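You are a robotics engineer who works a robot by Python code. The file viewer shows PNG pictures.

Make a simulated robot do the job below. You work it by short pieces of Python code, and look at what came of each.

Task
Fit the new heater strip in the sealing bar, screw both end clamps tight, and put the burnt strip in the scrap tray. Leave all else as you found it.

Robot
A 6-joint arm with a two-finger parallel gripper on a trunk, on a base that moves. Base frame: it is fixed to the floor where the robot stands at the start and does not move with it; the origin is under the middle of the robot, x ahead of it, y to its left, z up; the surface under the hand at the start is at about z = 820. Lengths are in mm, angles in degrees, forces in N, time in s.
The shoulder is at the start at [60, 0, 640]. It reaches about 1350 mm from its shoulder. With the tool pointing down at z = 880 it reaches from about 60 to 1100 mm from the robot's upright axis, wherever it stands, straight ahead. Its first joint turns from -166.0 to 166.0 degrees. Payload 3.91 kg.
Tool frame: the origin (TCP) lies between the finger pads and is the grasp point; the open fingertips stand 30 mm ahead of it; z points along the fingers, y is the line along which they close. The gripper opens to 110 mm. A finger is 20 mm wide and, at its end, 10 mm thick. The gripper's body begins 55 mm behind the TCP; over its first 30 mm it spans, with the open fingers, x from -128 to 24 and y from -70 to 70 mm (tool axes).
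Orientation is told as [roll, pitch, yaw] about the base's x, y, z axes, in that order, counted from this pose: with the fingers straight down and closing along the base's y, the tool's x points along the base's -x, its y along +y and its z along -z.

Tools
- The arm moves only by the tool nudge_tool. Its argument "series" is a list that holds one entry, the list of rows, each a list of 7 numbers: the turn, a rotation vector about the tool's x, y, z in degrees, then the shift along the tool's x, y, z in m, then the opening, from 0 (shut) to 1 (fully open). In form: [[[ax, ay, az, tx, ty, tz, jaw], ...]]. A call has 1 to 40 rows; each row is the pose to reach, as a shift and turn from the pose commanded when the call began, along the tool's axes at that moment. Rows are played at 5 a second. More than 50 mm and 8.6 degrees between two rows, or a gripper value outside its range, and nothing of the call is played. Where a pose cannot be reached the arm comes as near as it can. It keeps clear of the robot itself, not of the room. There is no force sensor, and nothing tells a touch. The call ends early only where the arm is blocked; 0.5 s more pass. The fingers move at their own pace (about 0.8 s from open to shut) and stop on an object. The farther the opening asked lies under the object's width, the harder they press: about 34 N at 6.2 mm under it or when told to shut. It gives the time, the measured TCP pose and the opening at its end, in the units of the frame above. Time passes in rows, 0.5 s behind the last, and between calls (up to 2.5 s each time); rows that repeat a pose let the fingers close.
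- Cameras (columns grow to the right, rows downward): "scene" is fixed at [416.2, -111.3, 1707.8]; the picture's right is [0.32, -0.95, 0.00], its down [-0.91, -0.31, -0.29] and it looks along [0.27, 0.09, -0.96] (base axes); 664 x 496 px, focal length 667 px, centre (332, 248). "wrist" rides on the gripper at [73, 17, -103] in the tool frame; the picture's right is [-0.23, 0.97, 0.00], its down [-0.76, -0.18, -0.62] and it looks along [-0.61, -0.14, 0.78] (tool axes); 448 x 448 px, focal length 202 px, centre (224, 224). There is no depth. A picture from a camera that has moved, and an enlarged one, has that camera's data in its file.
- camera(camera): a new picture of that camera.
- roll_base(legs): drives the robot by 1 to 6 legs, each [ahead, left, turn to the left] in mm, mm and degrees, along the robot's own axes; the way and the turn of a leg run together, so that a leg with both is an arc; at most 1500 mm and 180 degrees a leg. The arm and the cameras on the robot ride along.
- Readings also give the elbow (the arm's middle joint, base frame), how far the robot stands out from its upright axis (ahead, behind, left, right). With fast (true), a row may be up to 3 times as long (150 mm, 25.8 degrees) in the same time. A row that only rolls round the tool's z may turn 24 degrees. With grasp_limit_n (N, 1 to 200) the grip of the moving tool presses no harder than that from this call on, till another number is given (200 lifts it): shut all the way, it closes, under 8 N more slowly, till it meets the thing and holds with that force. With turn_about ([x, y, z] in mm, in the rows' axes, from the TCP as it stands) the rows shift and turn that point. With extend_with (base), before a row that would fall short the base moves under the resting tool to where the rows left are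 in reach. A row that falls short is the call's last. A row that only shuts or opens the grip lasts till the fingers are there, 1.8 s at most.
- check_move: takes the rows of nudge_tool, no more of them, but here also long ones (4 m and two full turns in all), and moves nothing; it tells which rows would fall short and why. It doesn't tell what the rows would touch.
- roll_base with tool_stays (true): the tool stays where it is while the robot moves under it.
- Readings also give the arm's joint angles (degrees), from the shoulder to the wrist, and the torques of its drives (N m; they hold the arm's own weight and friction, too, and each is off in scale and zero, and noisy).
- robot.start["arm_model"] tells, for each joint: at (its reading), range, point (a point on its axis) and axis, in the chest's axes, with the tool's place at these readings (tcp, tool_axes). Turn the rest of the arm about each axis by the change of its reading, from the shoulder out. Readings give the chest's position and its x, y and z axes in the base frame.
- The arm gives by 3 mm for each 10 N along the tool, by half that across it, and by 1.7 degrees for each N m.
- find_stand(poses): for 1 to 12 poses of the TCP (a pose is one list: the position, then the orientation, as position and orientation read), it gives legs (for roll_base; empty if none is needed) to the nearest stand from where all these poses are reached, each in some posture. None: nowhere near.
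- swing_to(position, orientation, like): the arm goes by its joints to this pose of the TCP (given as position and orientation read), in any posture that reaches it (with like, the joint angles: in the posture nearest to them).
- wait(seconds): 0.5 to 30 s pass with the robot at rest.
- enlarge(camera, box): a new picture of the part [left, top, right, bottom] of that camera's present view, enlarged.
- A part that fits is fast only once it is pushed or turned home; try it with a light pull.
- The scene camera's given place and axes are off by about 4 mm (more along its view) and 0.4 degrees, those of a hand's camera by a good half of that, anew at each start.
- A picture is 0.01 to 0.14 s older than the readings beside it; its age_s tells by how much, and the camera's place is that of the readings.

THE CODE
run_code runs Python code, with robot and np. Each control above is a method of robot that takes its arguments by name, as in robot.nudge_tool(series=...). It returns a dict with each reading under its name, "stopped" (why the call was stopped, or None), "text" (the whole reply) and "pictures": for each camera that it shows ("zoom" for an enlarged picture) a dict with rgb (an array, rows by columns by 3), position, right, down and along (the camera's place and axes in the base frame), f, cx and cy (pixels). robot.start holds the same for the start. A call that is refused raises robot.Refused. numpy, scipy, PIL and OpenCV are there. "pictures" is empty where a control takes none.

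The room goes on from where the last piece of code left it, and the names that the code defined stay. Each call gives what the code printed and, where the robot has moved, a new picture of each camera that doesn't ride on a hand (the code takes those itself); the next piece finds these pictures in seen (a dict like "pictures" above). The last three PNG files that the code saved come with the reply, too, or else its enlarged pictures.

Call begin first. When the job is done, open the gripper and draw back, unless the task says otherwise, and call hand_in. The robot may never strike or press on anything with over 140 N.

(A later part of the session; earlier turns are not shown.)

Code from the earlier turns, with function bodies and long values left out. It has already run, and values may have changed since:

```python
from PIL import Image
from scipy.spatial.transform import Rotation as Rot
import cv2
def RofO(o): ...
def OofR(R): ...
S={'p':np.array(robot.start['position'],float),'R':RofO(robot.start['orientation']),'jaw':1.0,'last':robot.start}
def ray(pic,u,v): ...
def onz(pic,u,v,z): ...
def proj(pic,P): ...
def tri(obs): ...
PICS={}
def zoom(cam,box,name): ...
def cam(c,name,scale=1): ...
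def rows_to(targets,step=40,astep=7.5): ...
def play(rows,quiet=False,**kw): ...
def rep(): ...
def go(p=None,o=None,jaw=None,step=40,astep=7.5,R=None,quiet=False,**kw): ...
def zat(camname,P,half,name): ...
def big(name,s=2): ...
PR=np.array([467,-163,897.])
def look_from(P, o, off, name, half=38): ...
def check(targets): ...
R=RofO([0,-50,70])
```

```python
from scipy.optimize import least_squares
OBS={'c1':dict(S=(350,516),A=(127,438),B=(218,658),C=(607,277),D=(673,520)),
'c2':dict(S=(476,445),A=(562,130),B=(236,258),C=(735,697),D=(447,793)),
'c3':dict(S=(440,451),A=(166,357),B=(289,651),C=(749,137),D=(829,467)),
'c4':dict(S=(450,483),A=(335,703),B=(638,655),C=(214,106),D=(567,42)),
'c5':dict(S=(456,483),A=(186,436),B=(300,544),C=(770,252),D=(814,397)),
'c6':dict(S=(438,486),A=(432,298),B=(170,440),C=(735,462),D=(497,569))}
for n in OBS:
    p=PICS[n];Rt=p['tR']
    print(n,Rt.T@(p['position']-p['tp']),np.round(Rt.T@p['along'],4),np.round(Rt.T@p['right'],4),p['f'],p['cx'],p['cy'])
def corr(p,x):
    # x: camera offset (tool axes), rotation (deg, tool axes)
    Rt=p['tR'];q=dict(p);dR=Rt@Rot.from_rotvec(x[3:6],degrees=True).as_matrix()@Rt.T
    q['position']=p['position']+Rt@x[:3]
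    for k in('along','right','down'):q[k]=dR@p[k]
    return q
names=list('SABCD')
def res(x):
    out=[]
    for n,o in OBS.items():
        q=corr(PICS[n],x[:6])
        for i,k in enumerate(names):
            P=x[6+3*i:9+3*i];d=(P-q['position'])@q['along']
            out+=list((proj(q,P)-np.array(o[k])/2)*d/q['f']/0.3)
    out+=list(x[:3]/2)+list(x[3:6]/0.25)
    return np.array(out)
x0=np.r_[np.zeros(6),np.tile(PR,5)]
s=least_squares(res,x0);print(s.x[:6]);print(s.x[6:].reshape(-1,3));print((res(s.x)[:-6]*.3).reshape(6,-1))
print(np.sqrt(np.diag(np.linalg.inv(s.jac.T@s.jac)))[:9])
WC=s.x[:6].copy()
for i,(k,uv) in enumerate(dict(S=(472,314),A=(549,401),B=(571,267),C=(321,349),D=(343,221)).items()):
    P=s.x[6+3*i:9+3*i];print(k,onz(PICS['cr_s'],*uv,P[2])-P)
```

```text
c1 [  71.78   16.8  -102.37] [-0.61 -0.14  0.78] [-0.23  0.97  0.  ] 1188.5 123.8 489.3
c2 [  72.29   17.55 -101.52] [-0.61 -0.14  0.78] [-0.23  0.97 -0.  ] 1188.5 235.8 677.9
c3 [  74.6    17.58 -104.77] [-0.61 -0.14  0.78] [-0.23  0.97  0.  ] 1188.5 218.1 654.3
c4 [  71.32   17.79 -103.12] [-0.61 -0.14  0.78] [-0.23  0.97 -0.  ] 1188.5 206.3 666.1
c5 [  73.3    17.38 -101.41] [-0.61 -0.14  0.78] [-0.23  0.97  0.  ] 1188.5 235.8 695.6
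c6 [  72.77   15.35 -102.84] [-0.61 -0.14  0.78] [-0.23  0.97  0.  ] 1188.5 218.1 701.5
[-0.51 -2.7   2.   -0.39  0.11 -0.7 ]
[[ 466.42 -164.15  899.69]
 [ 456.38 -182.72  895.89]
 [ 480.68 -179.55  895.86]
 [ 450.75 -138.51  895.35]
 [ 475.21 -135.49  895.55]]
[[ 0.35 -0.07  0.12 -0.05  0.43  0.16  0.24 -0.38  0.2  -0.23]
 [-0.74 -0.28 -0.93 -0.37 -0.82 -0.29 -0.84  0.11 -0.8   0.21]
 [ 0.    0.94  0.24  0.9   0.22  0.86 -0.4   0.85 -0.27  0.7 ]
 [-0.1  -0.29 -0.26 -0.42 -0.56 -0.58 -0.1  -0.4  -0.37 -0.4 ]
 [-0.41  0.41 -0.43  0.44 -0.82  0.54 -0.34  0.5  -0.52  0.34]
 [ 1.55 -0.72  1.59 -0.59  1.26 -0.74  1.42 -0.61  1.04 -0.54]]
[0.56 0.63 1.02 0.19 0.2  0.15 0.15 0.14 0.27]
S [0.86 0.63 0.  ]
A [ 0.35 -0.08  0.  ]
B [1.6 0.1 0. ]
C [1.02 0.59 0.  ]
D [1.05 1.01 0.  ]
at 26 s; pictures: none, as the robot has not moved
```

```python
CM={'c1':(np.array([440,-170,990.]),RofO([0,0,0]))}
for n,o,off in [('c2',[0,0,90],[15,5,80]),('c3',[0,0,0],[15,5,80]),('c4',[0,0,-80],[15,5,80]),('c5',[0,-50,0],[15,5,90]),('c6',[0,-50,70],[15,5,90])]:
    R=RofO(o);CM[n]=(PR-R@np.array(off,float),R)
w0=PICS['c3']
np.set_printoptions(precision=4)
for n in OBS:
    p=PICS[n];Rt=CM[n][1]
    print(n,Rt.T@(p['position']-CM[n][0]),Rt.T@p['along'],Rt.T@p['right'], p['position']-CM[n][0]-Rt@np.array([73,17,-103]))
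np.set_printoptions(precision=2)
CAx=np.array([np.mean([CM[n][1].T@PICS[n][k] for n in OBS],0) for k in('right','down','along')]).T
u,_,vt=np.linalg.svd(CAx);CAx=u@vt
def campose(p,tp,tR,x):
    q=dict(p);A=tR@Rot.from_rotvec(x[3:6],degrees=True).as_matrix()@CAx
    q['position']=tp+tR@(np.array([73,17,-103.])+x[:3]);q['right'],q['down'],q['along']=A.T
    return q
for mode in ['cmd','read']:
    def res(x):
        out=[]
        for n,o in OBS.items():
            p=PICS[n]
            q=campose(p,*(CM[n] if mode=='cmd' else (p['tp'],p['tR'])),x[:6])
            for i,k in enumerate(names):
                P=x[6+3*i:9+3*i];d=(P-q['position'])@q['along']
                out+=list((proj(q,P)-np.array(o[k])/2)*d/q['f']/0.3)
        out+=list(x[:3]/2)+list(x[3:6]/0.25)
        return np.array(out)
    s=least_squares(res,x0);print(mode,s.x[:6]);print(s.x[6:].reshape(-1,3));print((res(s.x)[:-6]*.3).reshape(6,-1))
```

```text
c1 [  73.9   19.9 -105.9] [-0.6052 -0.1427  0.7832] [-0.227   0.9739  0.002 ] [-0.9  2.9  2.9]
c2 [  70.8   19.3 -103.6] [-0.6051 -0.1406  0.7836] [-0.228   0.9736 -0.0014] [-2.3  2.2  0.6]
c3 [  75.9   18.3 -104.7] [-0.606  -0.1412  0.7829] [-0.227   0.9739  0.    ] [-2.9  1.3  1.7]
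c4 [  74.8706   16.1661 -104.7   ] [-0.6084 -0.1407  0.7811] [-0.2259  0.9742 -0.0005] [-1.1461  1.6974  1.7   ]
c5 [  72.464    20.7    -102.6297] [-0.6086 -0.1458  0.7799] [-0.2292  0.9734  0.0031] [0.6283 3.7    0.1726]
c6 [  71.1392   17.4451 -102.6066] [-0.6068 -0.1407  0.7823] [-0.2253  0.9743  0.0005] [0.0939 1.5594 1.1726]
cmd [ 2.12 -2.22 -1.73 -0.28 -0.08 -1.29]
[[ 467.93 -165.65  897.47]
 [ 457.81 -184.85  893.52]
 [ 482.72 -181.32  893.65]
 [ 451.65 -139.49  892.85]
 [ 476.72 -136.12  893.22]]
[[ 0.63  0.07  0.2   0.01  0.62  0.38  0.7  -0.39  0.72 -0.08]
 [ 0.14  0.01 -0.07  0.02  0.19  0.07 -0.2   0.21  0.01  0.26]
 [-0.76 -0.15 -0.65 -0.26 -0.6  -0.19 -1.04 -0.31 -0.85 -0.35]
 [ 0.06  0.37 -0.08  0.23 -0.39  0.09  0.12  0.22 -0.18  0.21]
 [ 0.74  0.24  0.86  0.11  0.47  0.29  0.64  0.57  0.51  0.46]
 [-0.21 -0.46 -0.28 -0.27 -0.47 -0.45 -0.31 -0.47 -0.59 -0.42]]
read [ 0.27  0.14  0.63  0.41 -0.12 -0.73]
[[ 466.25 -163.74  900.48]
 [ 456.16 -182.53  896.61]
 [ 480.63 -179.31  896.74]
 [ 450.52 -137.96  895.93]
 [ 475.12 -134.92  896.32]]
[[ 0.28 -0.03  0.08 -0.1   0.39  0.09  0.18 -0.17  0.13 -0.03]
 [ 0.07  0.25 -0.17  0.27  0.15  0.27 -0.19  0.44  0.07  0.4 ]
 [ 0.01 -0.83 -0.11 -1.07  0.03 -0.74  0.07 -1.23  0.31 -0.95]
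 [ 0.65  0.61  0.59  0.4   0.27  0.4   0.77  0.48  0.43  0.57]
 [-0.28 -0.49 -0.3  -0.51 -0.52 -0.45 -0.43 -0.24 -0.4  -0.44]
 [-0.25  0.57 -0.42  0.81 -0.48  0.64 -0.4   0.51 -0.55  0.58]]
at 26 s; pictures: none, as the robot has not moved
```

```python
WC=np.array([0.3,0,0.3,0.1,-0.05,-0.6])
OFFC=np.array([-1.5,2.0,1.5])
def zat(camname,P,half,name,s=2):
    base=robot.camera(camera=camname)['pictures'][camname]
    u,v=proj(base,P);H,W=base['rgb'].shape[:2]
    hx=half*(W/H)
    u=np.clip(u,hx,W-hx);v=np.clip(v,half,H-half)
    p=dict(zoom(camname,[round(u-hx),round(v-half),round(u+hx),round(v+half)],name))
    return fin(p,camname,name,s)
def fin(p,camname,name,s):
    if camname=='wrist':
        p['raw']={k:p[k] for k in('position','right','down','along')}
        p['tp']=np.array(S['last']['position'],float);p['tR']=RofO(S['last']['orientation']);p['cp']=S['p'].copy();p['cR']=S['R'].copy()
        tR=Rot.from_matrix([p['tR'],np.array([p['right'],p['down'],p['along']]).T@CAx.T]).mean().as_matrix()
        tp=(p['tp']+p['position']-tR@np.array([73,17,-103.]))/2
        p['ep'],p['eR']=tp,tR
        p=campose(p,tp,tR,WC)
    if s!=1:
        h,w=p['rgb'].shape[:2]
        p['rgb']=np.array(Image.fromarray(p['rgb']).resize((w*s,h*s),Image.BICUBIC));p['f']*=s;p['cx']*=s;p['cy']*=s
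    PICS[name]=p;Image.fromarray(p['rgb']).save(name+'.png');return p
def wfull(name='w',s=2):
    return fin(dict(robot.camera(camera='wrist')['pictures']['wrist']),'wrist',name,s)
def look_from(P,o,off,name,half=38):
    R=RofO(o);go(np.array(P,float)-R@np.array(off,float),R=R)
    return zat('wrist',P,half,name)
PH=np.array([366,-215,836.])
go(S['p']+[0,-60,40])
look_from(PH+[0,-20,0],[0,-45,95],[15,5,120],'h1',45)
look_from(PH+[5,-30,0],[0,0,7],[45,5,130],'h2',110)
```

```text
t 27.1 pos [449.1, -278.9, 1007.3] ori [0.0, -49.9, 70.1] w 110.2 err [-2.32  1.54  0.96] aerr [-0.09  0.03  0.1 ] q [52.0, -4.5, 0.0, 109.2, 41.8, 103.2, -122.7]
t 28.5 pos [375.2, -307.4, 930.3] ori [-0.1, -45.3, 94.8] w 110.2 err [-2.25  1.13 -1.16] aerr [ 0.3  -0.04 -0.27] q [54.2, -1.5, 0.0, 113.0, 22.8, 107.9, -149.8]
t 31.7 pos [415.4, -243.2, 966.1] ori [-0.2, -0.2, 6.9] w 110.2 err [-0.87  1.28  0.1 ] aerr [-0.17 -0.22 -0.1 ] q [34.5, -16.0, 0.0, 116.0, 0.1, 79.7, -41.3]
at 32 s; pictures: scene, h1.png, h2.png
```

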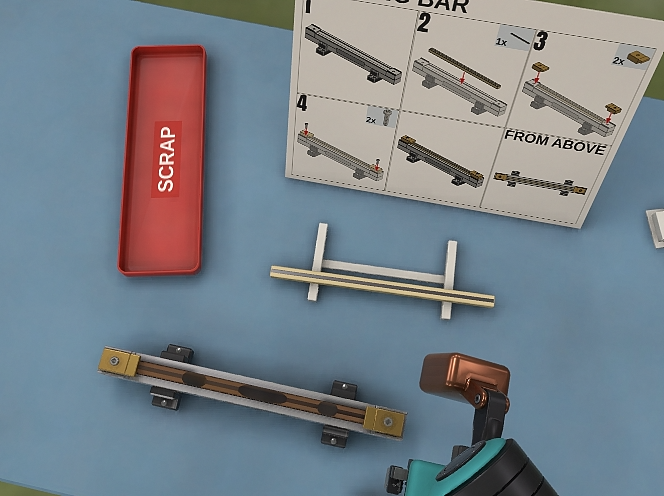

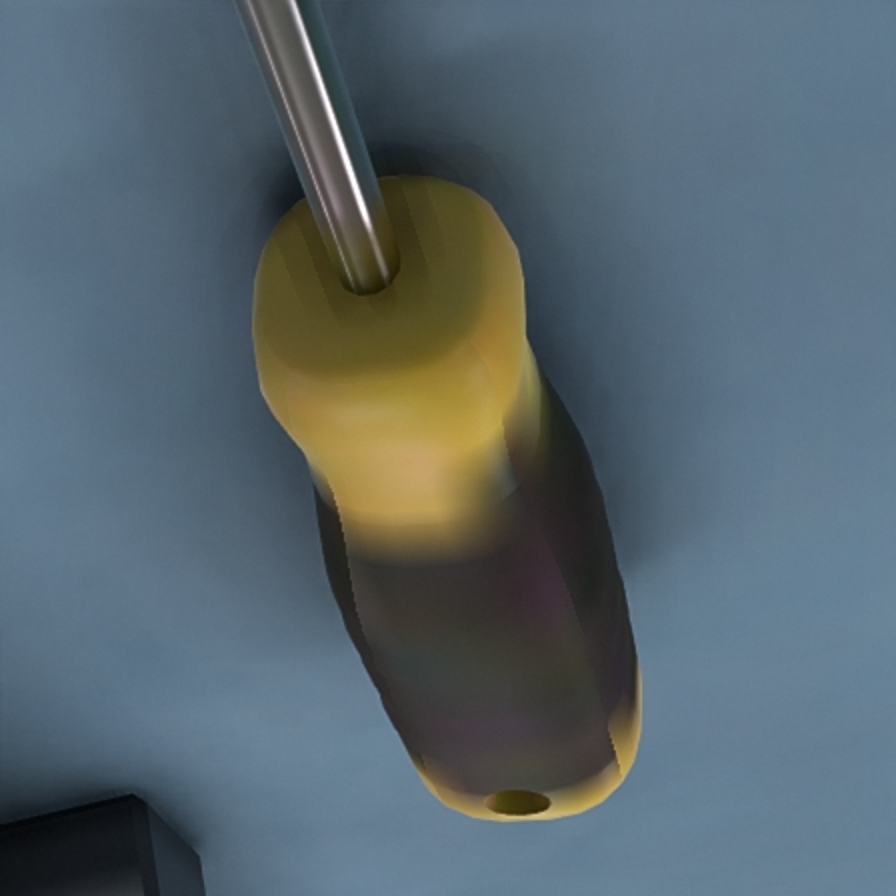

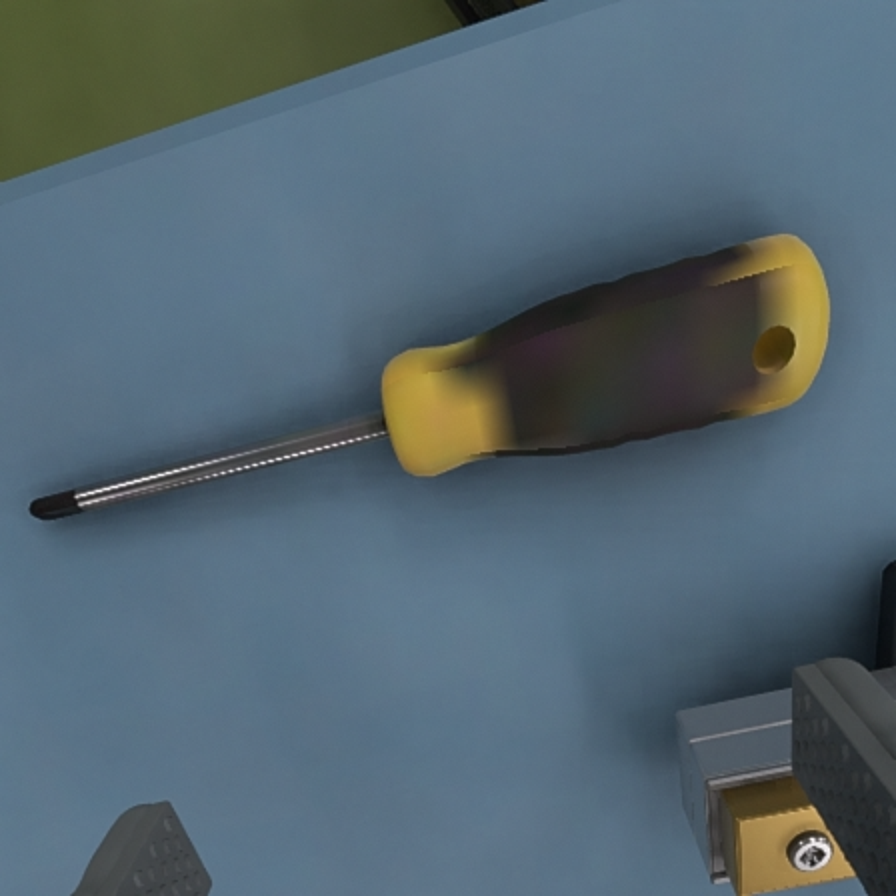

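```python
h1,h2=PICS['h1'],PICS['h2']
print('hole',tri([(h1,518,802),(h2,774,349),(PICS['sd2'],333,189),(PICS['sd1'],375,133)]))
print('junction',tri([(h1,369,268),(h2,388,424),(PICS['sd1'],201,194)]))
print('tip',tri([(h2,30,510),(PICS['sd1'],38,256)]))
for z in (836,838):
  print([onz(h2,*uv,z) for uv in [(30,510),(388,424),(829,305),(780,234),(790,407),(560,295),(580,451),(402,352),(425,476),(470,338),(490,457)]])
print([onz(h2,*uv,820) for uv in [(0,205),(625,0)]])
look_from(PH+[5,-40,0],[0,-35,7],[40,5,120],'h3',115)
```

```text
hole (array([ 363.55, -171.84,  852.2 ]), [array([-9.7,  6. ]), array([0.3, 3.4]), array([ 1.9, -5.2]), array([-2.5, -2.2])])
junction (array([ 371.39, -259.63,  832.29]), [array([-14. ,   7.2]), array([2.1, 0.3]), array([-1.6, -2.9])])
tip (array([ 382.42, -360.36,  827.81]), [array([0.2, 0.5]), array([-0.1, -0.3])])
[array([ 380.86, -356.1 ,  836.  ]), array([ 370.78, -259.75,  836.  ]), array([ 357.41, -155.89,  836.  ]), array([ 343.6 , -168.66,  836.  ]), array([ 376.86, -161.9 ,  836.  ]), array([ 349.52, -216.8 ,  836.  ]), array([ 381.32, -212.83,  836.  ]), array([ 356.58, -254.08,  836.  ]), array([ 383.09, -252.23,  836.  ]), array([ 355.47, -237.91,  836.  ]), array([ 380.43, -235.38,  836.  ])]
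[array([ 380.51, -355.06,  838.  ]), array([ 370.52, -259.53,  838.  ]), array([ 357.26, -156.57,  838.  ]), array([ 343.57, -169.23,  838.  ]), array([ 376.54, -162.52,  838.  ]), array([ 349.44, -216.95,  838.  ]), array([ 380.97, -213.02,  838.  ]), array([ 356.44, -253.91,  838.  ]), array([ 382.72, -252.09,  838.  ]), array([ 355.34, -237.88,  838.  ]), array([ 380.09, -235.37,  838.  ])]
[array([ 320.83, -343.2 ,  820.  ]), array([ 302.96, -200.7 ,  820.  ])]
t 34.0 pos [334.0, -264.0, 958.6] ori [-0.1, -34.7, 7.2] w 110.2 err [-1.82  0.36  1.36] aerr [-0.12  0.29  0.14] q [60.5, -26.8, 0.0, 128.1, 34.6, 68.0, -78.0]
at 34 s; pictures: scene, h3.png
```

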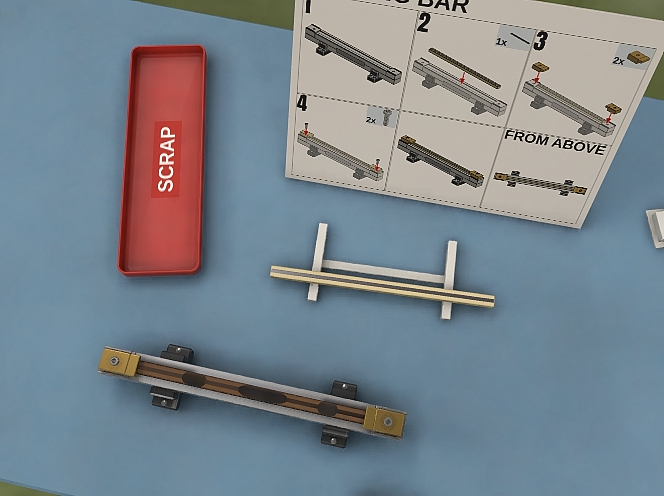

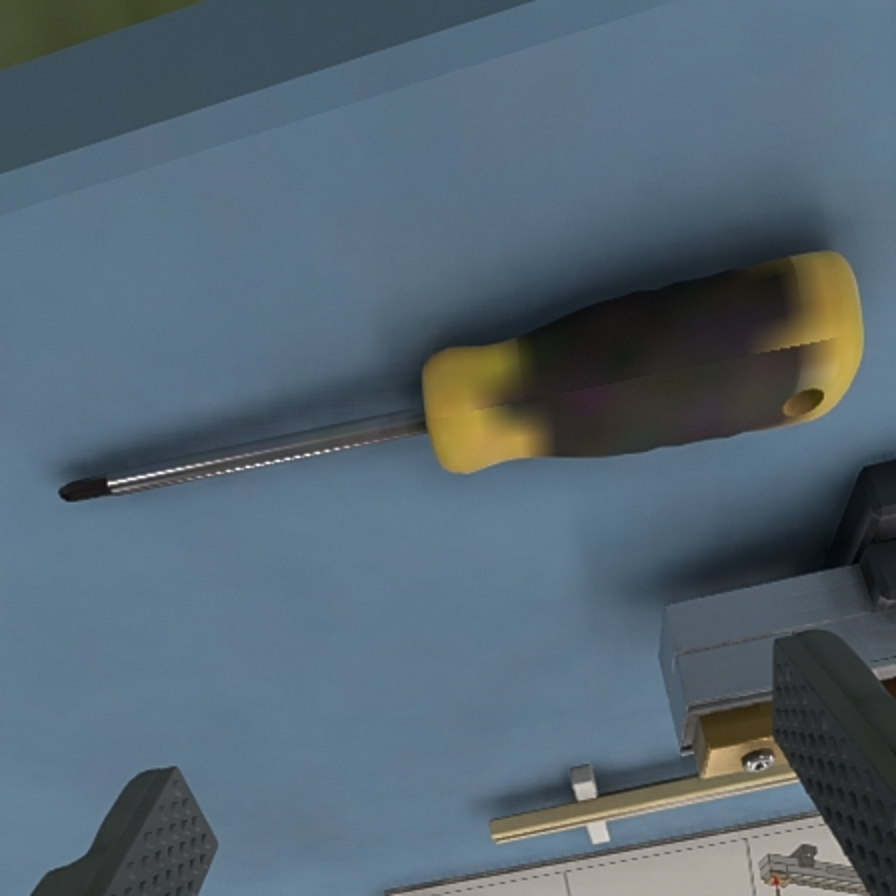

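```python
h3=PICS['h3']
print('hole',tri([(h3,803,403),(h2,774,349),(h1,518,802)]))
print('junction',tri([(h3,428,421),(h2,388,424)]))
print('tip',tri([(h2,30,510),(h3,60,492)]))
print('black',tri([(h2,78,501),(h3,108,486)]))
print('butt',tri([(h2,829,305),(h3,861,318)]))
for z in (818,820,822):
  print([onz(h2,*uv,z) for uv in [(0,205),(625,0)]],[onz(h3,*uv,z) for uv in [(0,214),(670,0)]],[onz(h3,*uv,z) for uv in [(0,173),(538,0)]])
print(robot.start['arm_model']['range'])
print(S['last']['stands out'])
for pos,o in [([450,-600,838],[0,-88,95]),([450,-600,838],[0,-75,95]),([340,-300,838],[0,-88,7])]:
    r=robot.find_stand(poses=[pos+o]);print(r['text'])
```

```text
hole (array([ 362.53, -172.04,  851.62]), [array([1. , 0.6]), array([-0.8, -2.3]), array([-3.,  0.])])
junction (array([ 371.37, -260.03,  831.24]), [array([-0.8,  0.3]), array([ 0.9, -0.3])])
tip (array([ 382.78, -361.95,  824.97]), [array([-0.4,  0. ]), array([ 0.3, -0.2])])
black (array([ 381.68, -347.7 ,  826.3 ]), [array([-1.7,  0.2]), array([ 1.5, -0.7])])
butt (array([ 357.67, -155.56,  833.94]), [array([-1.7,  0.8]), array([ 1.8, -0.4])])
[array([ 320.68, -344.07,  818.  ]), array([ 302.66, -200.42,  818.  ])] [array([ 320.65, -339.54,  818.  ]), array([ 303.86, -208.09,  818.  ])] [array([ 314.02, -335.31,  818.  ]), array([ 301.19, -231.65,  818.  ])]
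[array([ 320.83, -343.2 ,  820.  ]), array([ 302.96, -200.7 ,  820.  ])] [array([ 319.49, -338.69,  820.  ]), array([ 302.88, -208.68,  820.  ])] [array([ 312.93, -334.5 ,  820.  ]), array([ 300.24, -231.98,  820.  ])]
[array([ 320.99, -342.33,  822.  ]), array([ 303.26, -200.98,  822.  ])] [array([ 318.32, -337.83,  822.  ]), array([ 301.9 , -209.26,  822.  ])] [array([ 311.83, -333.69,  822.  ]), array([ 299.29, -232.31,  822.  ])]
[[-164.0, 164.0], [-84.0, 118.0], [0.0, 0.0], [2.0, 147.0], [-164.0, 164.0], [-115.0, 115.0], [-172.0, 172.0]]
[418.0, 305.0, 305.0, 343.0]
legs: [[-225.0, -450.0, 0.0]]
legs: [[-150.0, -375.0, 0.0]]
legs: [[0.0, 75.0, 0.0]]
at 34 s; pictures: scene
```

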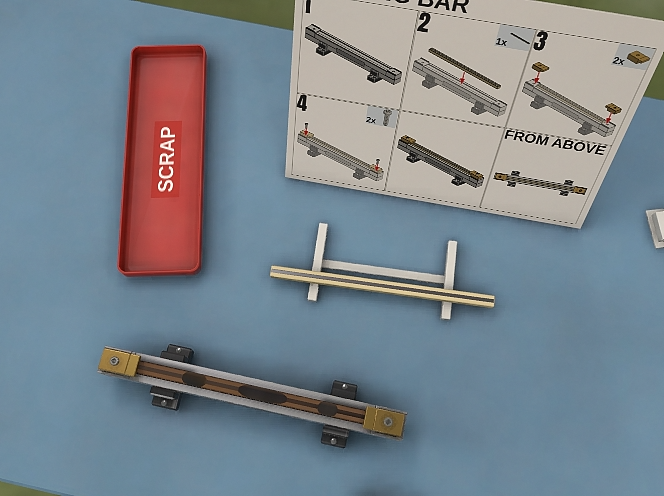

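```python
DRV0=dict(tip=np.array([382.8,-362,825.]),butt=np.array([358.5,-155.5,837.]))
def Rzx(z,x):
    z=np.array(z,float);z/=np.linalg.norm(z);x=np.array(x,float);x-=z*(x@z);x/=np.linalg.norm(x);return np.array([x,np.cross(z,x),z]).T
dz=np.array([np.cos(np.radians(7.1)),np.sin(np.radians(7.1)),-0.06])
go([380,-260,1000],[0,0,0])
for y in(-420,-480,-540):
  for sx in(1,-1):
    Rh=Rzx(dz,[0,0,sx]);print(y,sx);check([([290,y-10,950],Rh,None),([290,y-10,840],Rh,None),([375,y,835],Rh,None)])
G=np.array([365.5,-215,852.])-OFFC*[1,1,0]
go(G+[0,0,70],[0,0,-83.3],jaw=0.55)
wfull()
```

```text
t 35.5 pos [378.8, -260.8, 1001.9] ori [-0.3, 0.0, 0.0] w 110.2 err [-1.2 -0.8  1.9] aerr [-0.3  0.  -0. ] q [39.3, -18.1, 0.0, 113.9, -0.2, 83.8, -39.3]
-420 1
every row is in reach
-420 -1
every row is in reach
-480 1
every row is in reach
-480 -1
every row is in reach
-540 1
every row is in reach
-540 -1
every row is in reach
t 38.4 pos [365.5, -215.9, 923.4] ori [-0.3, 0.0, -83.3] w 61.0 err [-1.5  1.1  1.4] aerr [-0.04  0.3   0.  ] q [35.2, -21.0, 0.0, 124.3, -0.1, 76.8, 48.1]
at 38 s; pictures: scene, w.png
```

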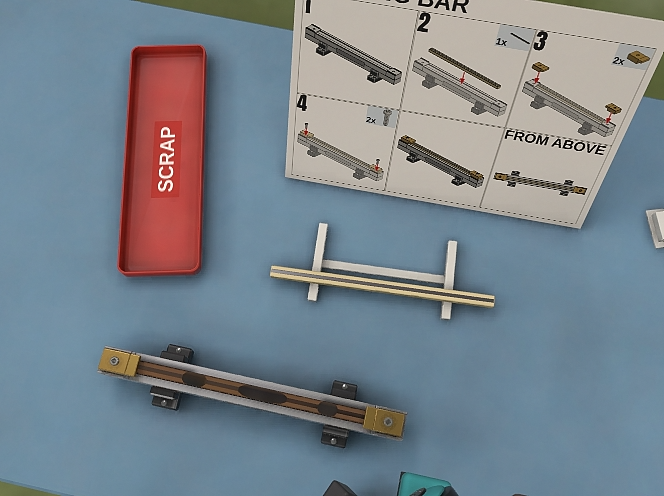

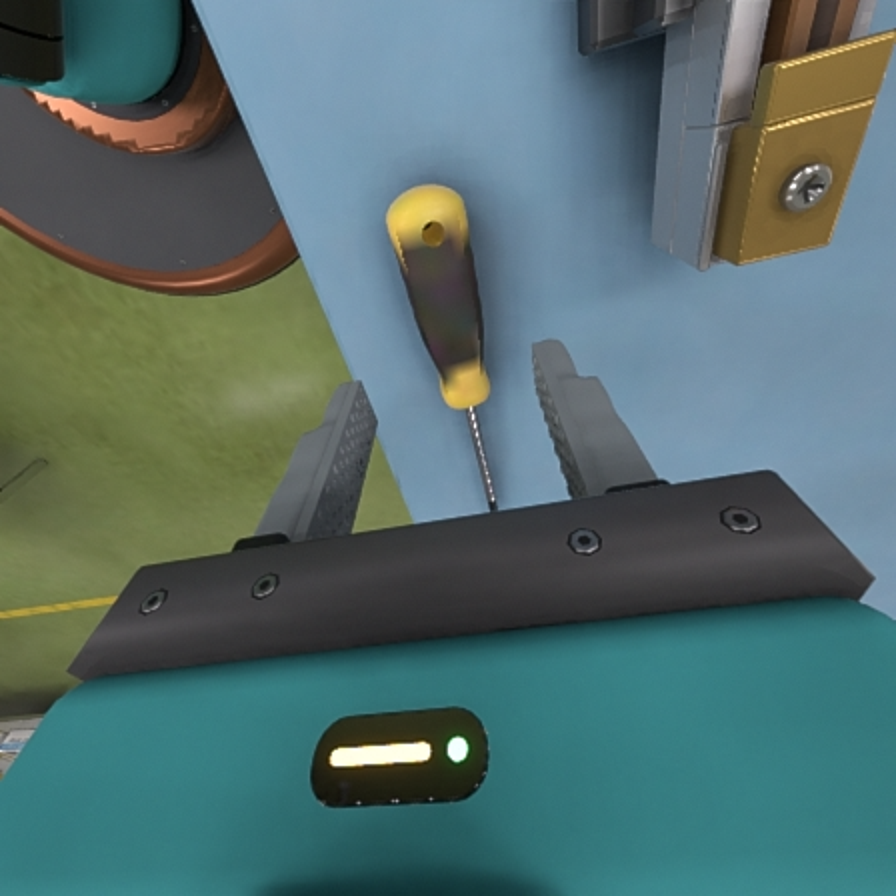

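```python
def overlay(name,pts,out=None,lines=()):
    p=PICS[name];im=p['rgb'].copy()
    for P in pts:
        u,v=proj(p,P);cv2.drawMarker(im,(int(round(u-.5)),int(round(v-.5))),(255,0,0),cv2.MARKER_CROSS,9,1)
    for A,B in lines:
        a,b=proj(p,A),proj(p,B);cv2.line(im,tuple(np.round((a-.5)*16).astype(int).tolist()),tuple(np.round((b-.5)*16).astype(int).tolist()),(0,255,0),1,cv2.LINE_AA,4)
    Image.fromarray(im).save((out or name)+'.png')
def T(p,v): return p['ep']+p['eR']@np.array(v,float)
w=PICS['w']
f=zat('wrist',T(w,[0,0,20]),70,'f')
overlay('f',[T(f,[sx*10,sy*30.5,30]) for sx in(1,-1) for sy in(1,-1)]+[T(f,[sx*10,sy*30.5,0]) for sx in(1,-1) for sy in(1,-1)]+[DRV0['tip'],[371.4,-260,831.2]])
```

```text
at 38 s; pictures: f.png
```

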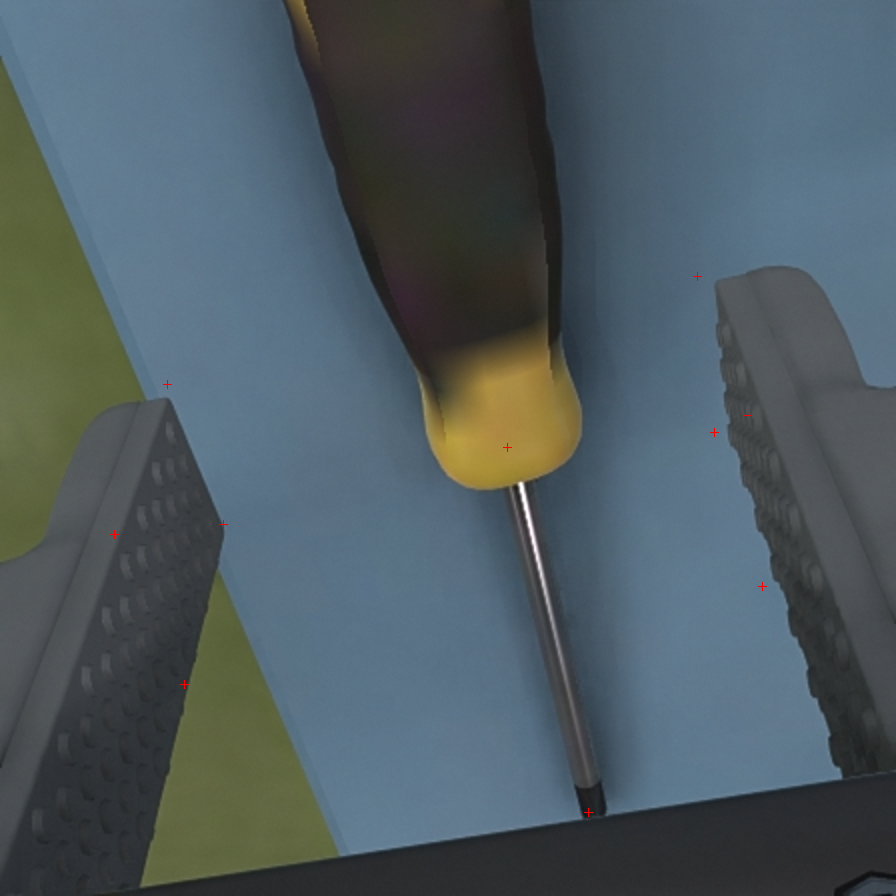

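```python
go(G,step=15)
go(jaw=0.0,grasp_limit_n=25)
go(G+[0,0,50],step=15)
wfull()
```

```text
t 39.9 pos [364.9, -216.0, 853.6] ori [-0.4, 0.0, -83.2] w 61.0 err [-2.1  1.   1.6] aerr [-0.05  0.4   0.1 ] q [35.1, -19.4, 0.0, 130.6, -0.1, 68.9, 48.1]
t 41.9 pos [364.7, -216.4, 853.4] ori [0.0, -0.2, -83.2] w 32.8 err [-2.3  0.6  1.4] aerr [-0.2  -0.02  0.1 ] q [35.3, -19.5, 0.0, 130.7, -0.1, 68.6, 48.0]
t 43.2 pos [366.6, -216.1, 903.7] ori [0.0, -0.2, -83.2] w 32.8 err [-0.4  0.9  1.7] aerr [-0.2  -0.02  0.1 ] q [35.2, -20.8, 0.0, 126.2, -0.1, 74.4, 48.0]
at 43 s; pictures: scene, w.png
```

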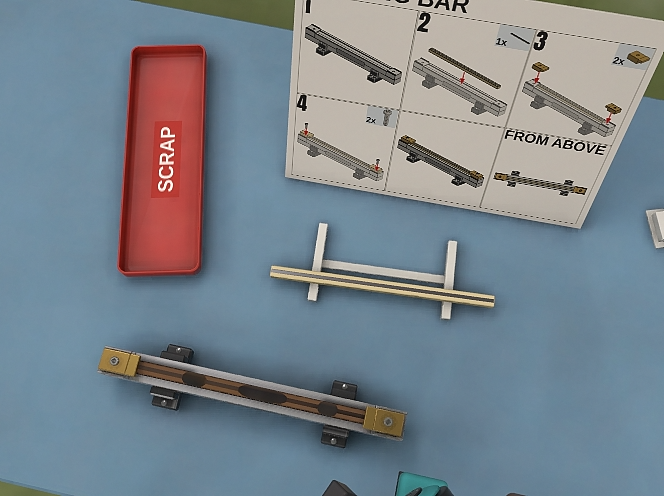

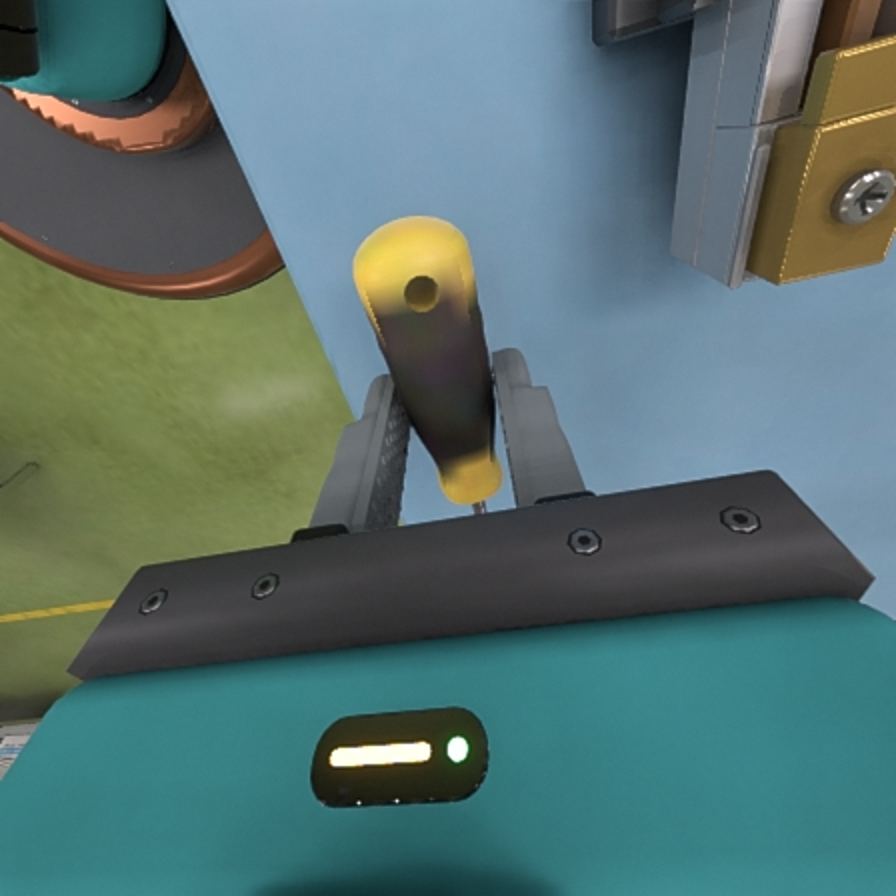

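```python
G2=np.array([390.5,-458.6,852.3])-OFFC*[1,1,0]
go(G2+[0,0,50],step=25)
go(G2+[0,0,50],[0,0,7.1],astep=6)
go(G2+[0,0,8],step=15)
go(G2,step=4)
go(jaw=0.55)
go(G2+[0,0,100],step=20)
p=zat('wrist',[400,-458,835],110,'d1')
```

```text
t 46.2 pos [390.5, -459.9, 902.9] ori [0.0, -0.2, -83.2] w 32.8 err [-1.5  0.7  0.6] aerr [-0.2  -0.02  0.1 ] q [54.5, -1.7, 0.0, 109.6, 0.0, 71.8, 28.8]
t 50.1 pos [390.0, -459.1, 905.0] ori [-0.2, 0.2, 7.0] w 32.8 err [-2.   1.5  2.7] aerr [-0.22  0.17 -0.1 ] q [54.3, -1.8, 0.0, 109.5, -0.2, 72.1, -61.2]
t 51.2 pos [390.3, -457.6, 862.1] ori [-0.2, 0.2, 7.0] w 32.8 err [-1.7  3.   1.8] aerr [-0.22  0.17 -0.1 ] q [54.2, -0.7, 0.0, 113.0, -0.2, 67.7, -61.1]
t 52.0 pos [390.5, -458.5, 853.3] ori [-0.2, 0.2, 7.0] w 32.8 err [-1.5  2.1  1. ] aerr [-0.22  0.17 -0.1 ] q [54.2, -0.5, 0.0, 113.5, -0.2, 66.8, -61.1]
t 52.8 pos [391.4, -458.3, 854.0] ori [0.1, -0.1, 7.0] w 60.7 err [-0.6  2.3  1.7] aerr [ 0.11 -0.09 -0.1 ] q [54.3, -0.4, 0.0, 113.6, 0.2, 66.8, -61.4]
t 54.3 pos [390.2, -459.2, 953.3] ori [0.1, -0.1, 7.0] w 60.7 err [-1.8  1.4  1. ] aerr [ 0.11 -0.09 -0.1 ] q [54.4, -2.7, 0.0, 105.2, 0.1, 77.3, -61.5]
at 54 s; pictures: scene, d1.png
```

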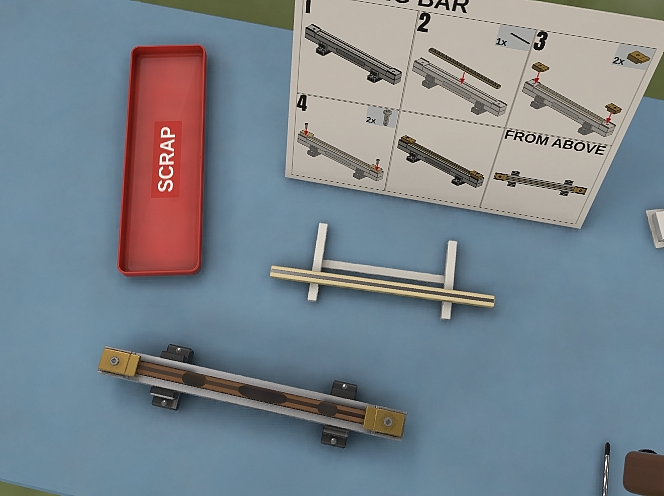

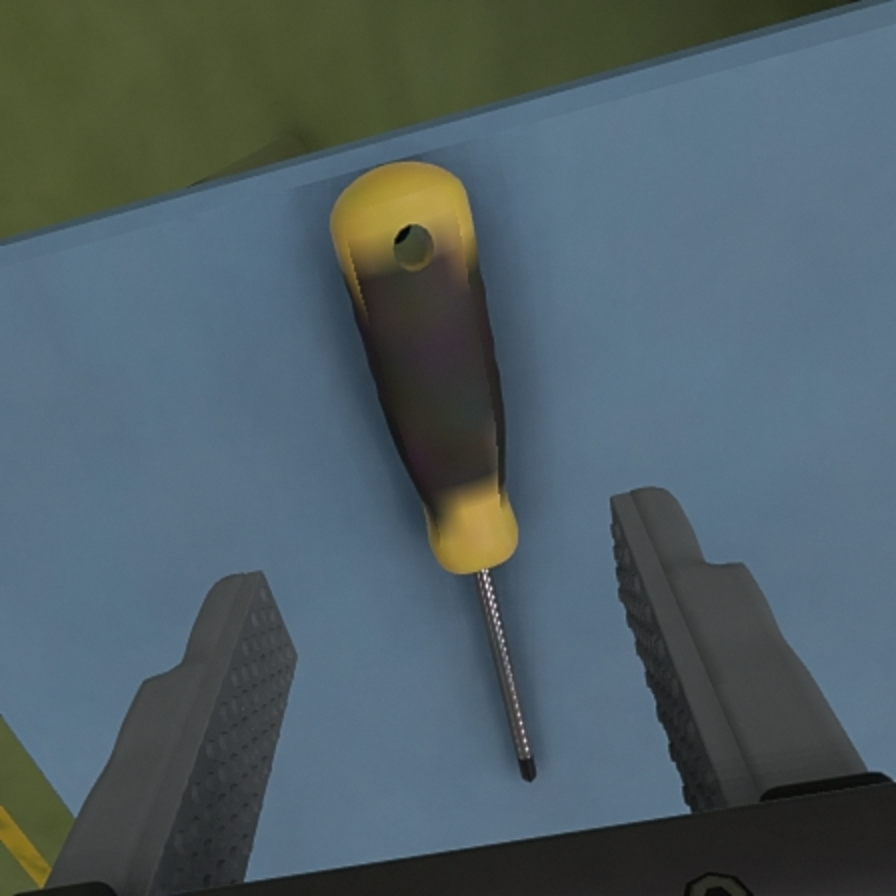

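```python
d1=PICS['d1']
print('tip',onz(d1,530,781,825),'junc',onz(d1,483,569,831.2),'hole',onz(d1,413,247,851.8),'butt',onz(d1,403,162,837),'edge',[onz(d1,*uv,815) for uv in[(0,246),(893,0)]])
Rh=Rzx(dz,[0,0,1])
go([440,-380,1020])
check([([440,-380,1020],Rh,None)])
check([([440,-380,1020],RofO([0,0,-100]),None),([440,-380,1020],RofO([0,0,-173]),None),([440,-380,1020],Rh,None)])
print(OofR(Rh), Rot.from_matrix(Rh@S['R'].T).as_rotvec(degrees=True))
```

```text
tip [ 538.02 -437.66  825.  ] junc [ 440.4  -449.98  831.2 ] hole [ 347.89 -460.38  851.8 ] butt [ 333.45 -461.31  837.  ] edge [array([ 343.34, -568.41,  815.  ]), array([ 315.85, -350.23,  815.  ])]
t 55.4 pos [440.0, -379.4, 1022.8] ori [-0.1, 0.0, 7.1] w 60.7 err [0.  0.6 2.8] aerr [-0.1  -0.01  0.  ] q [45.1, -5.9, 0.0, 101.4, 0.0, 84.4, -52.1]
every row is in reach
would fall short: row 8, 9, 10, 11, 12 (row 8: joint 6 at its end (1 is at the shoulder); short by 2.0 mm and 59.0 degrees; another posture of the arm reaches the last pose; with extend_with the robot looks for a place from which the rows are in reach)
[   0.     86.57 -172.9 ] [ 122.46   15.25 -131.04]
at 55 s; pictures: scene
```

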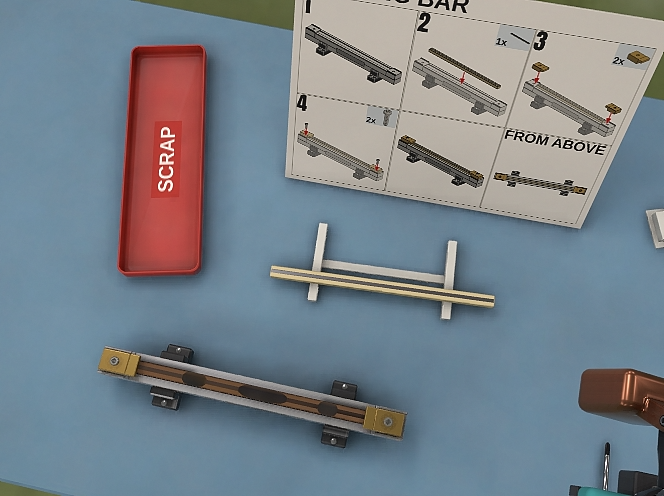

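```python
go([440,-380,1020],[0,0,-100])
check([([440,-380,1020],RofO([0,0,-173]),None),([440,-380,1020],Rh,None)])
go([440,-380,1020],[0,0,-172.9])
r=check([([440,-380,1020],Rh,None)])
if 'every row' in r['text']:
    go([440,-380,1020],R=Rh,jaw=0.45)
    zat('scene',[420,-380,1020],70,'g')
```

```text
t 59.1 pos [439.6, -379.4, 1022.9] ori [-0.1, 0.2, -100.0] w 60.7 err [-0.4  0.6  2.9] aerr [0.21 0.06 0.  ] q [45.2, -5.9, 0.0, 101.4, 0.1, 84.6, 54.9]
every row is in reach
t 61.6 pos [438.0, -379.8, 1022.2] ori [-0.1, -0.1, -172.9] w 60.7 err [-2.   0.2  2.2] aerr [ 0.09  0.11 -0.  ] q [45.1, -5.9, 0.0, 101.4, 0.0, 84.6, 127.9]
every row is in reach
t 64.6 pos [439.3, -378.5, 1022.0] ori [1.3, 86.7, -171.7] w 49.3 err [-0.7  1.5  2. ] aerr [-0.06 -0.14 -0.1 ] q [66.5, -11.6, 0.0, 127.3, 94.4, 73.7, 64.0]
at 65 s; pictures: scene, g.png
```

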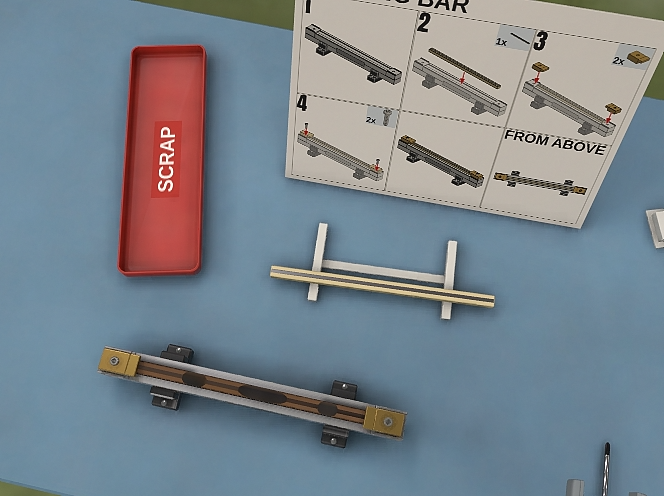

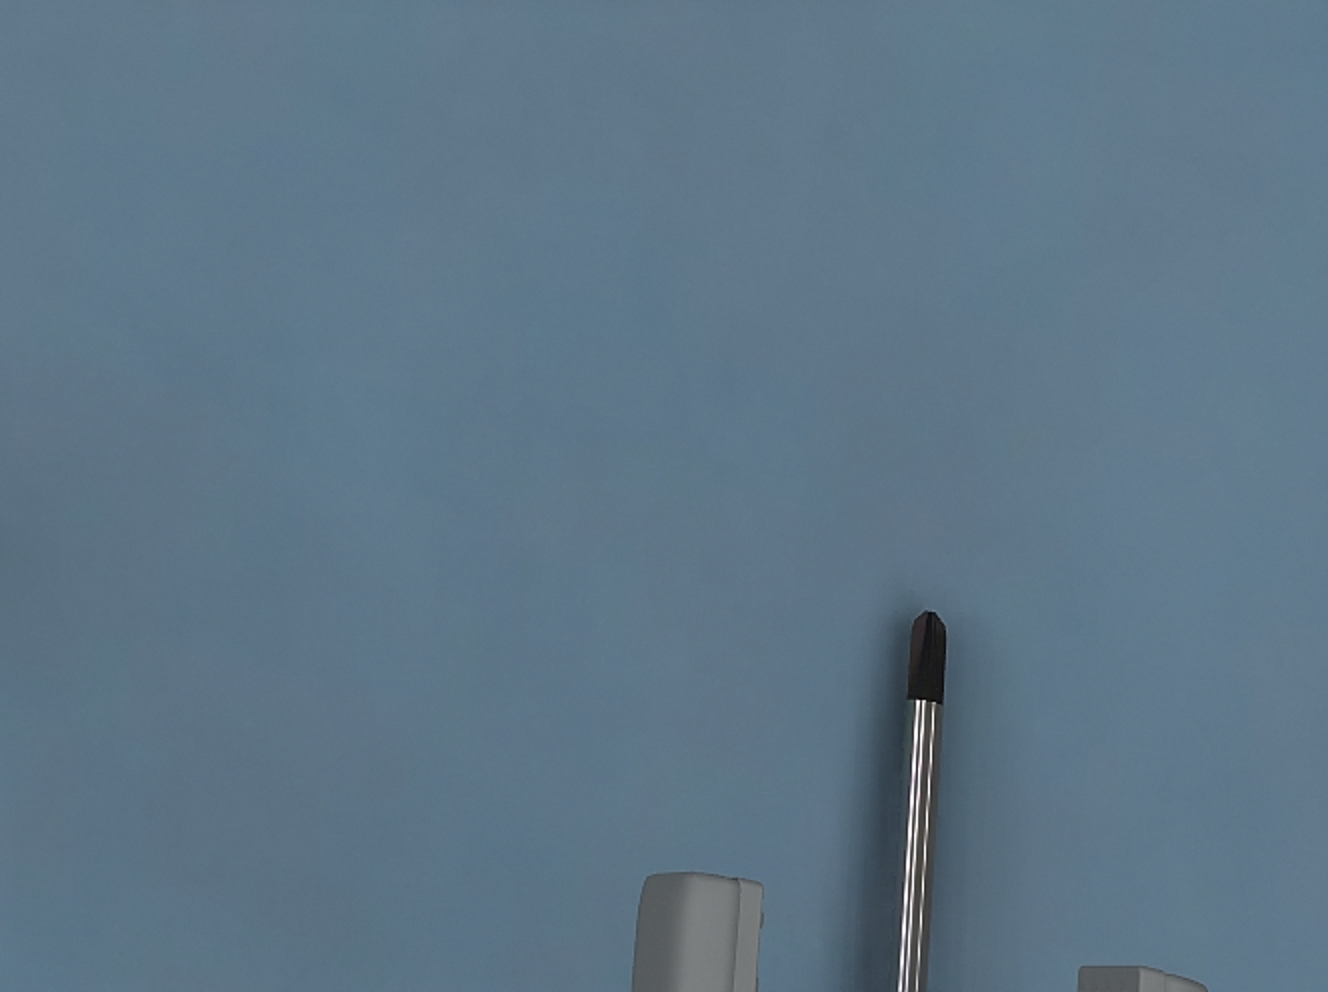

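```python
go([540,-320,1040],R=Rh,jaw=0.31)
g=zat('scene',S['p']+Rh@[0,0,-20],65,'g',1)
pr=np.array(S['last']['position']);Rr=RofO(S['last']['orientation'])
overlay('g',[pr+Rr@[10,sy*17,z] for sy in(1,-1) for z in(30,0,-30,-55)])
```

```text
t 66.0 pos [538.0, -317.2, 1039.4] ori [-3.2, 86.5, -176.4] w 34.4 err [-2.   2.8 -0.6] aerr [ 0.19  0.08 -0.31] q [51.3, -12.5, 0.0, 125.8, 100.3, 59.6, 64.9]
at 66 s; pictures: scene, g.png
```

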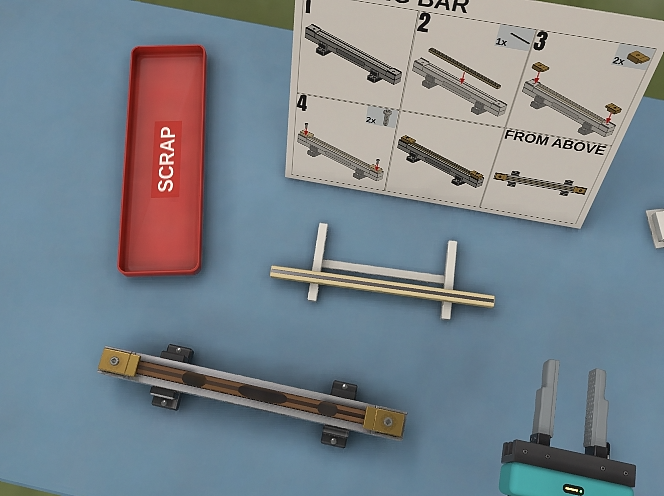

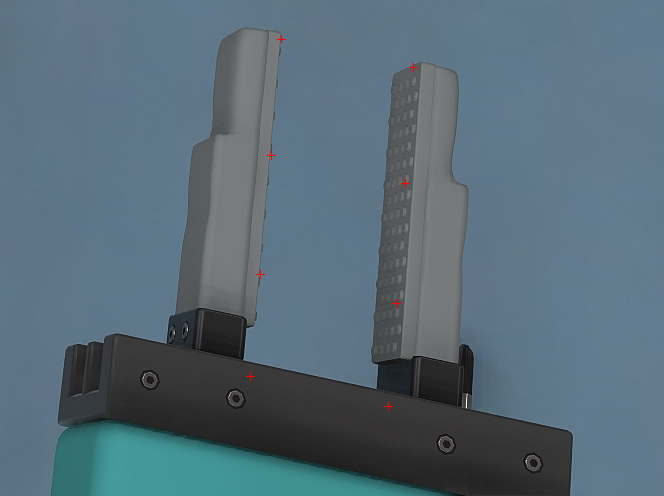

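```python
butt=np.array([333.4,-462.9,837.]);tip=np.array([538.6,-438.6,825.])
dd=(tip-butt)/np.linalg.norm(tip-butt);Rh=Rzx(dd,[0,0,1])
GH=butt+44*dd-OFFC
r=check([(GH-95*dd+[0,0,180],Rh,None),(GH-95*dd,Rh,None),(GH,Rh,None)])
go(GH-95*dd+[0,0,180],R=Rh,jaw=0.5)
go(GH-95*dd+[0,0,20],step=25)
go(GH-95*dd,step=10)
w=wfull()
overlay('w',[],lines=[(T(w,[0,0,30]),T(w,[0,0,260]))])
```

```text
every row is in reach
t 68.2 pos [284.5, -469.2, 1021.5] ori [4.0, 86.5, -169.1] w 54.4 err [0.16 1.69 3.04] aerr [-0.26  0.14  0.15] q [87.8, -6.3, 0.0, 122.5, 84.8, 92.7, 63.2]
t 70.3 pos [284.5, -470.3, 861.3] ori [4.4, 86.6, -168.7] w 54.4 err [0.16 0.59 2.84] aerr [-0.27  0.03  0.15] q [87.7, 2.8, 0.0, 132.4, 84.4, 90.9, 44.2]
t 71.2 pos [283.8, -469.7, 839.9] ori [4.0, 86.7, -169.1] w 54.4 err [-0.54  1.19  1.44] aerr [-0.22 -0.06  0.15] q [87.7, 4.3, 0.0, 133.4, 84.3, 90.6, 41.7]
at 71 s; pictures: scene, w.png
```

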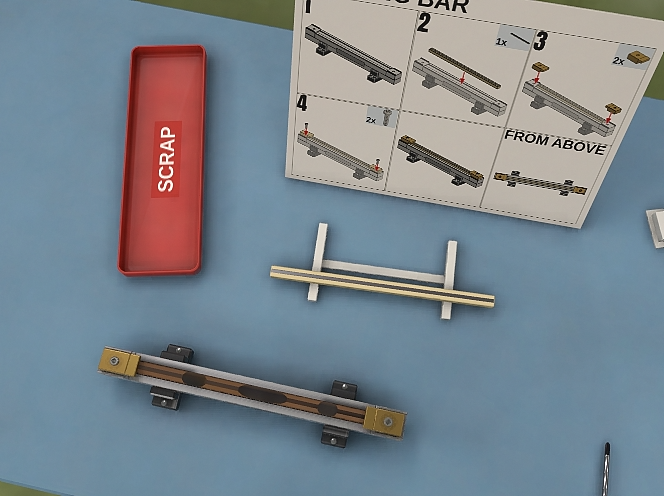

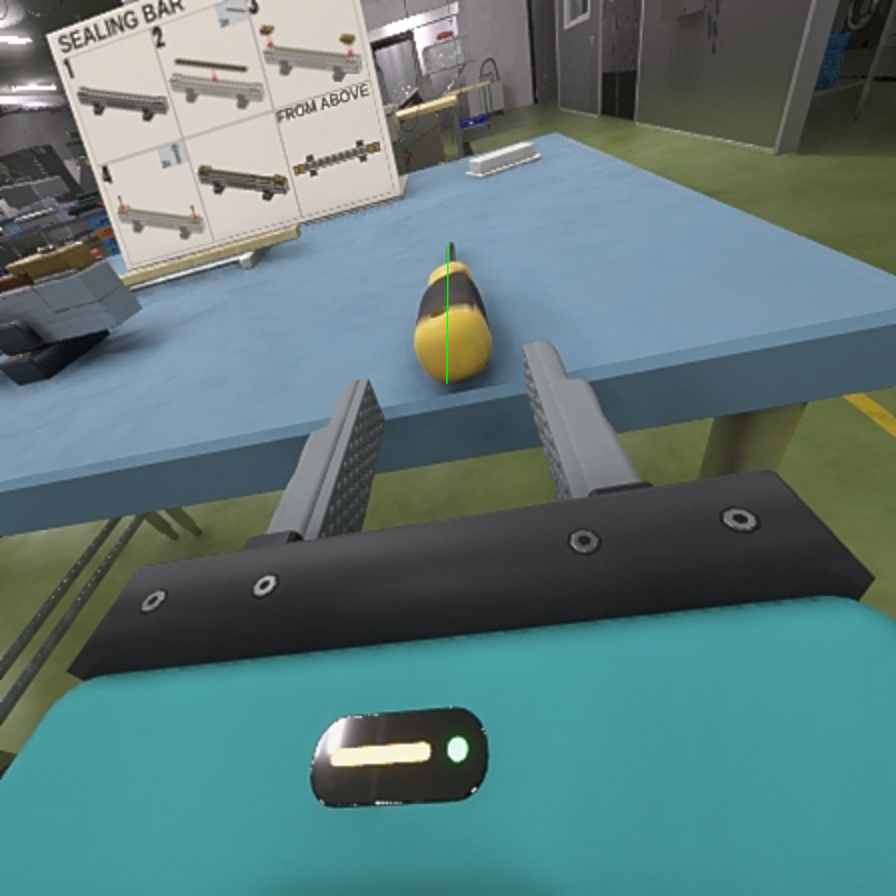

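```python
go(GH-45*dd,step=12)
a=zat('wrist',butt+50*dd,75,'a')
overlay('a',[butt,tip,[347.9,-461.4,851.8]])
go(GH-6*dd,step=8)
b=zat('wrist',butt+70*dd,100,'b')
overlay('b',[butt,tip,[347.9,-461.4,851.8]])
```

```text
t 72.7 pos [333.6, -463.4, 836.3] ori [3.7, 86.6, -169.4] w 54.4 err [-0.31  1.62  0.74] aerr [-0.23  0.04  0.15] q [81.9, 4.5, 0.0, 133.6, 88.6, 86.7, 41.6]
t 74.1 pos [371.9, -460.0, 833.4] ori [3.8, 86.6, -169.2] w 54.4 err [-0.67  0.44  0.1 ] aerr [-0.23  0.04  0.25] q [77.4, 4.9, 0.0, 133.6, 92.0, 83.7, 41.2]
at 74 s; pictures: scene, a.png, b.png
```

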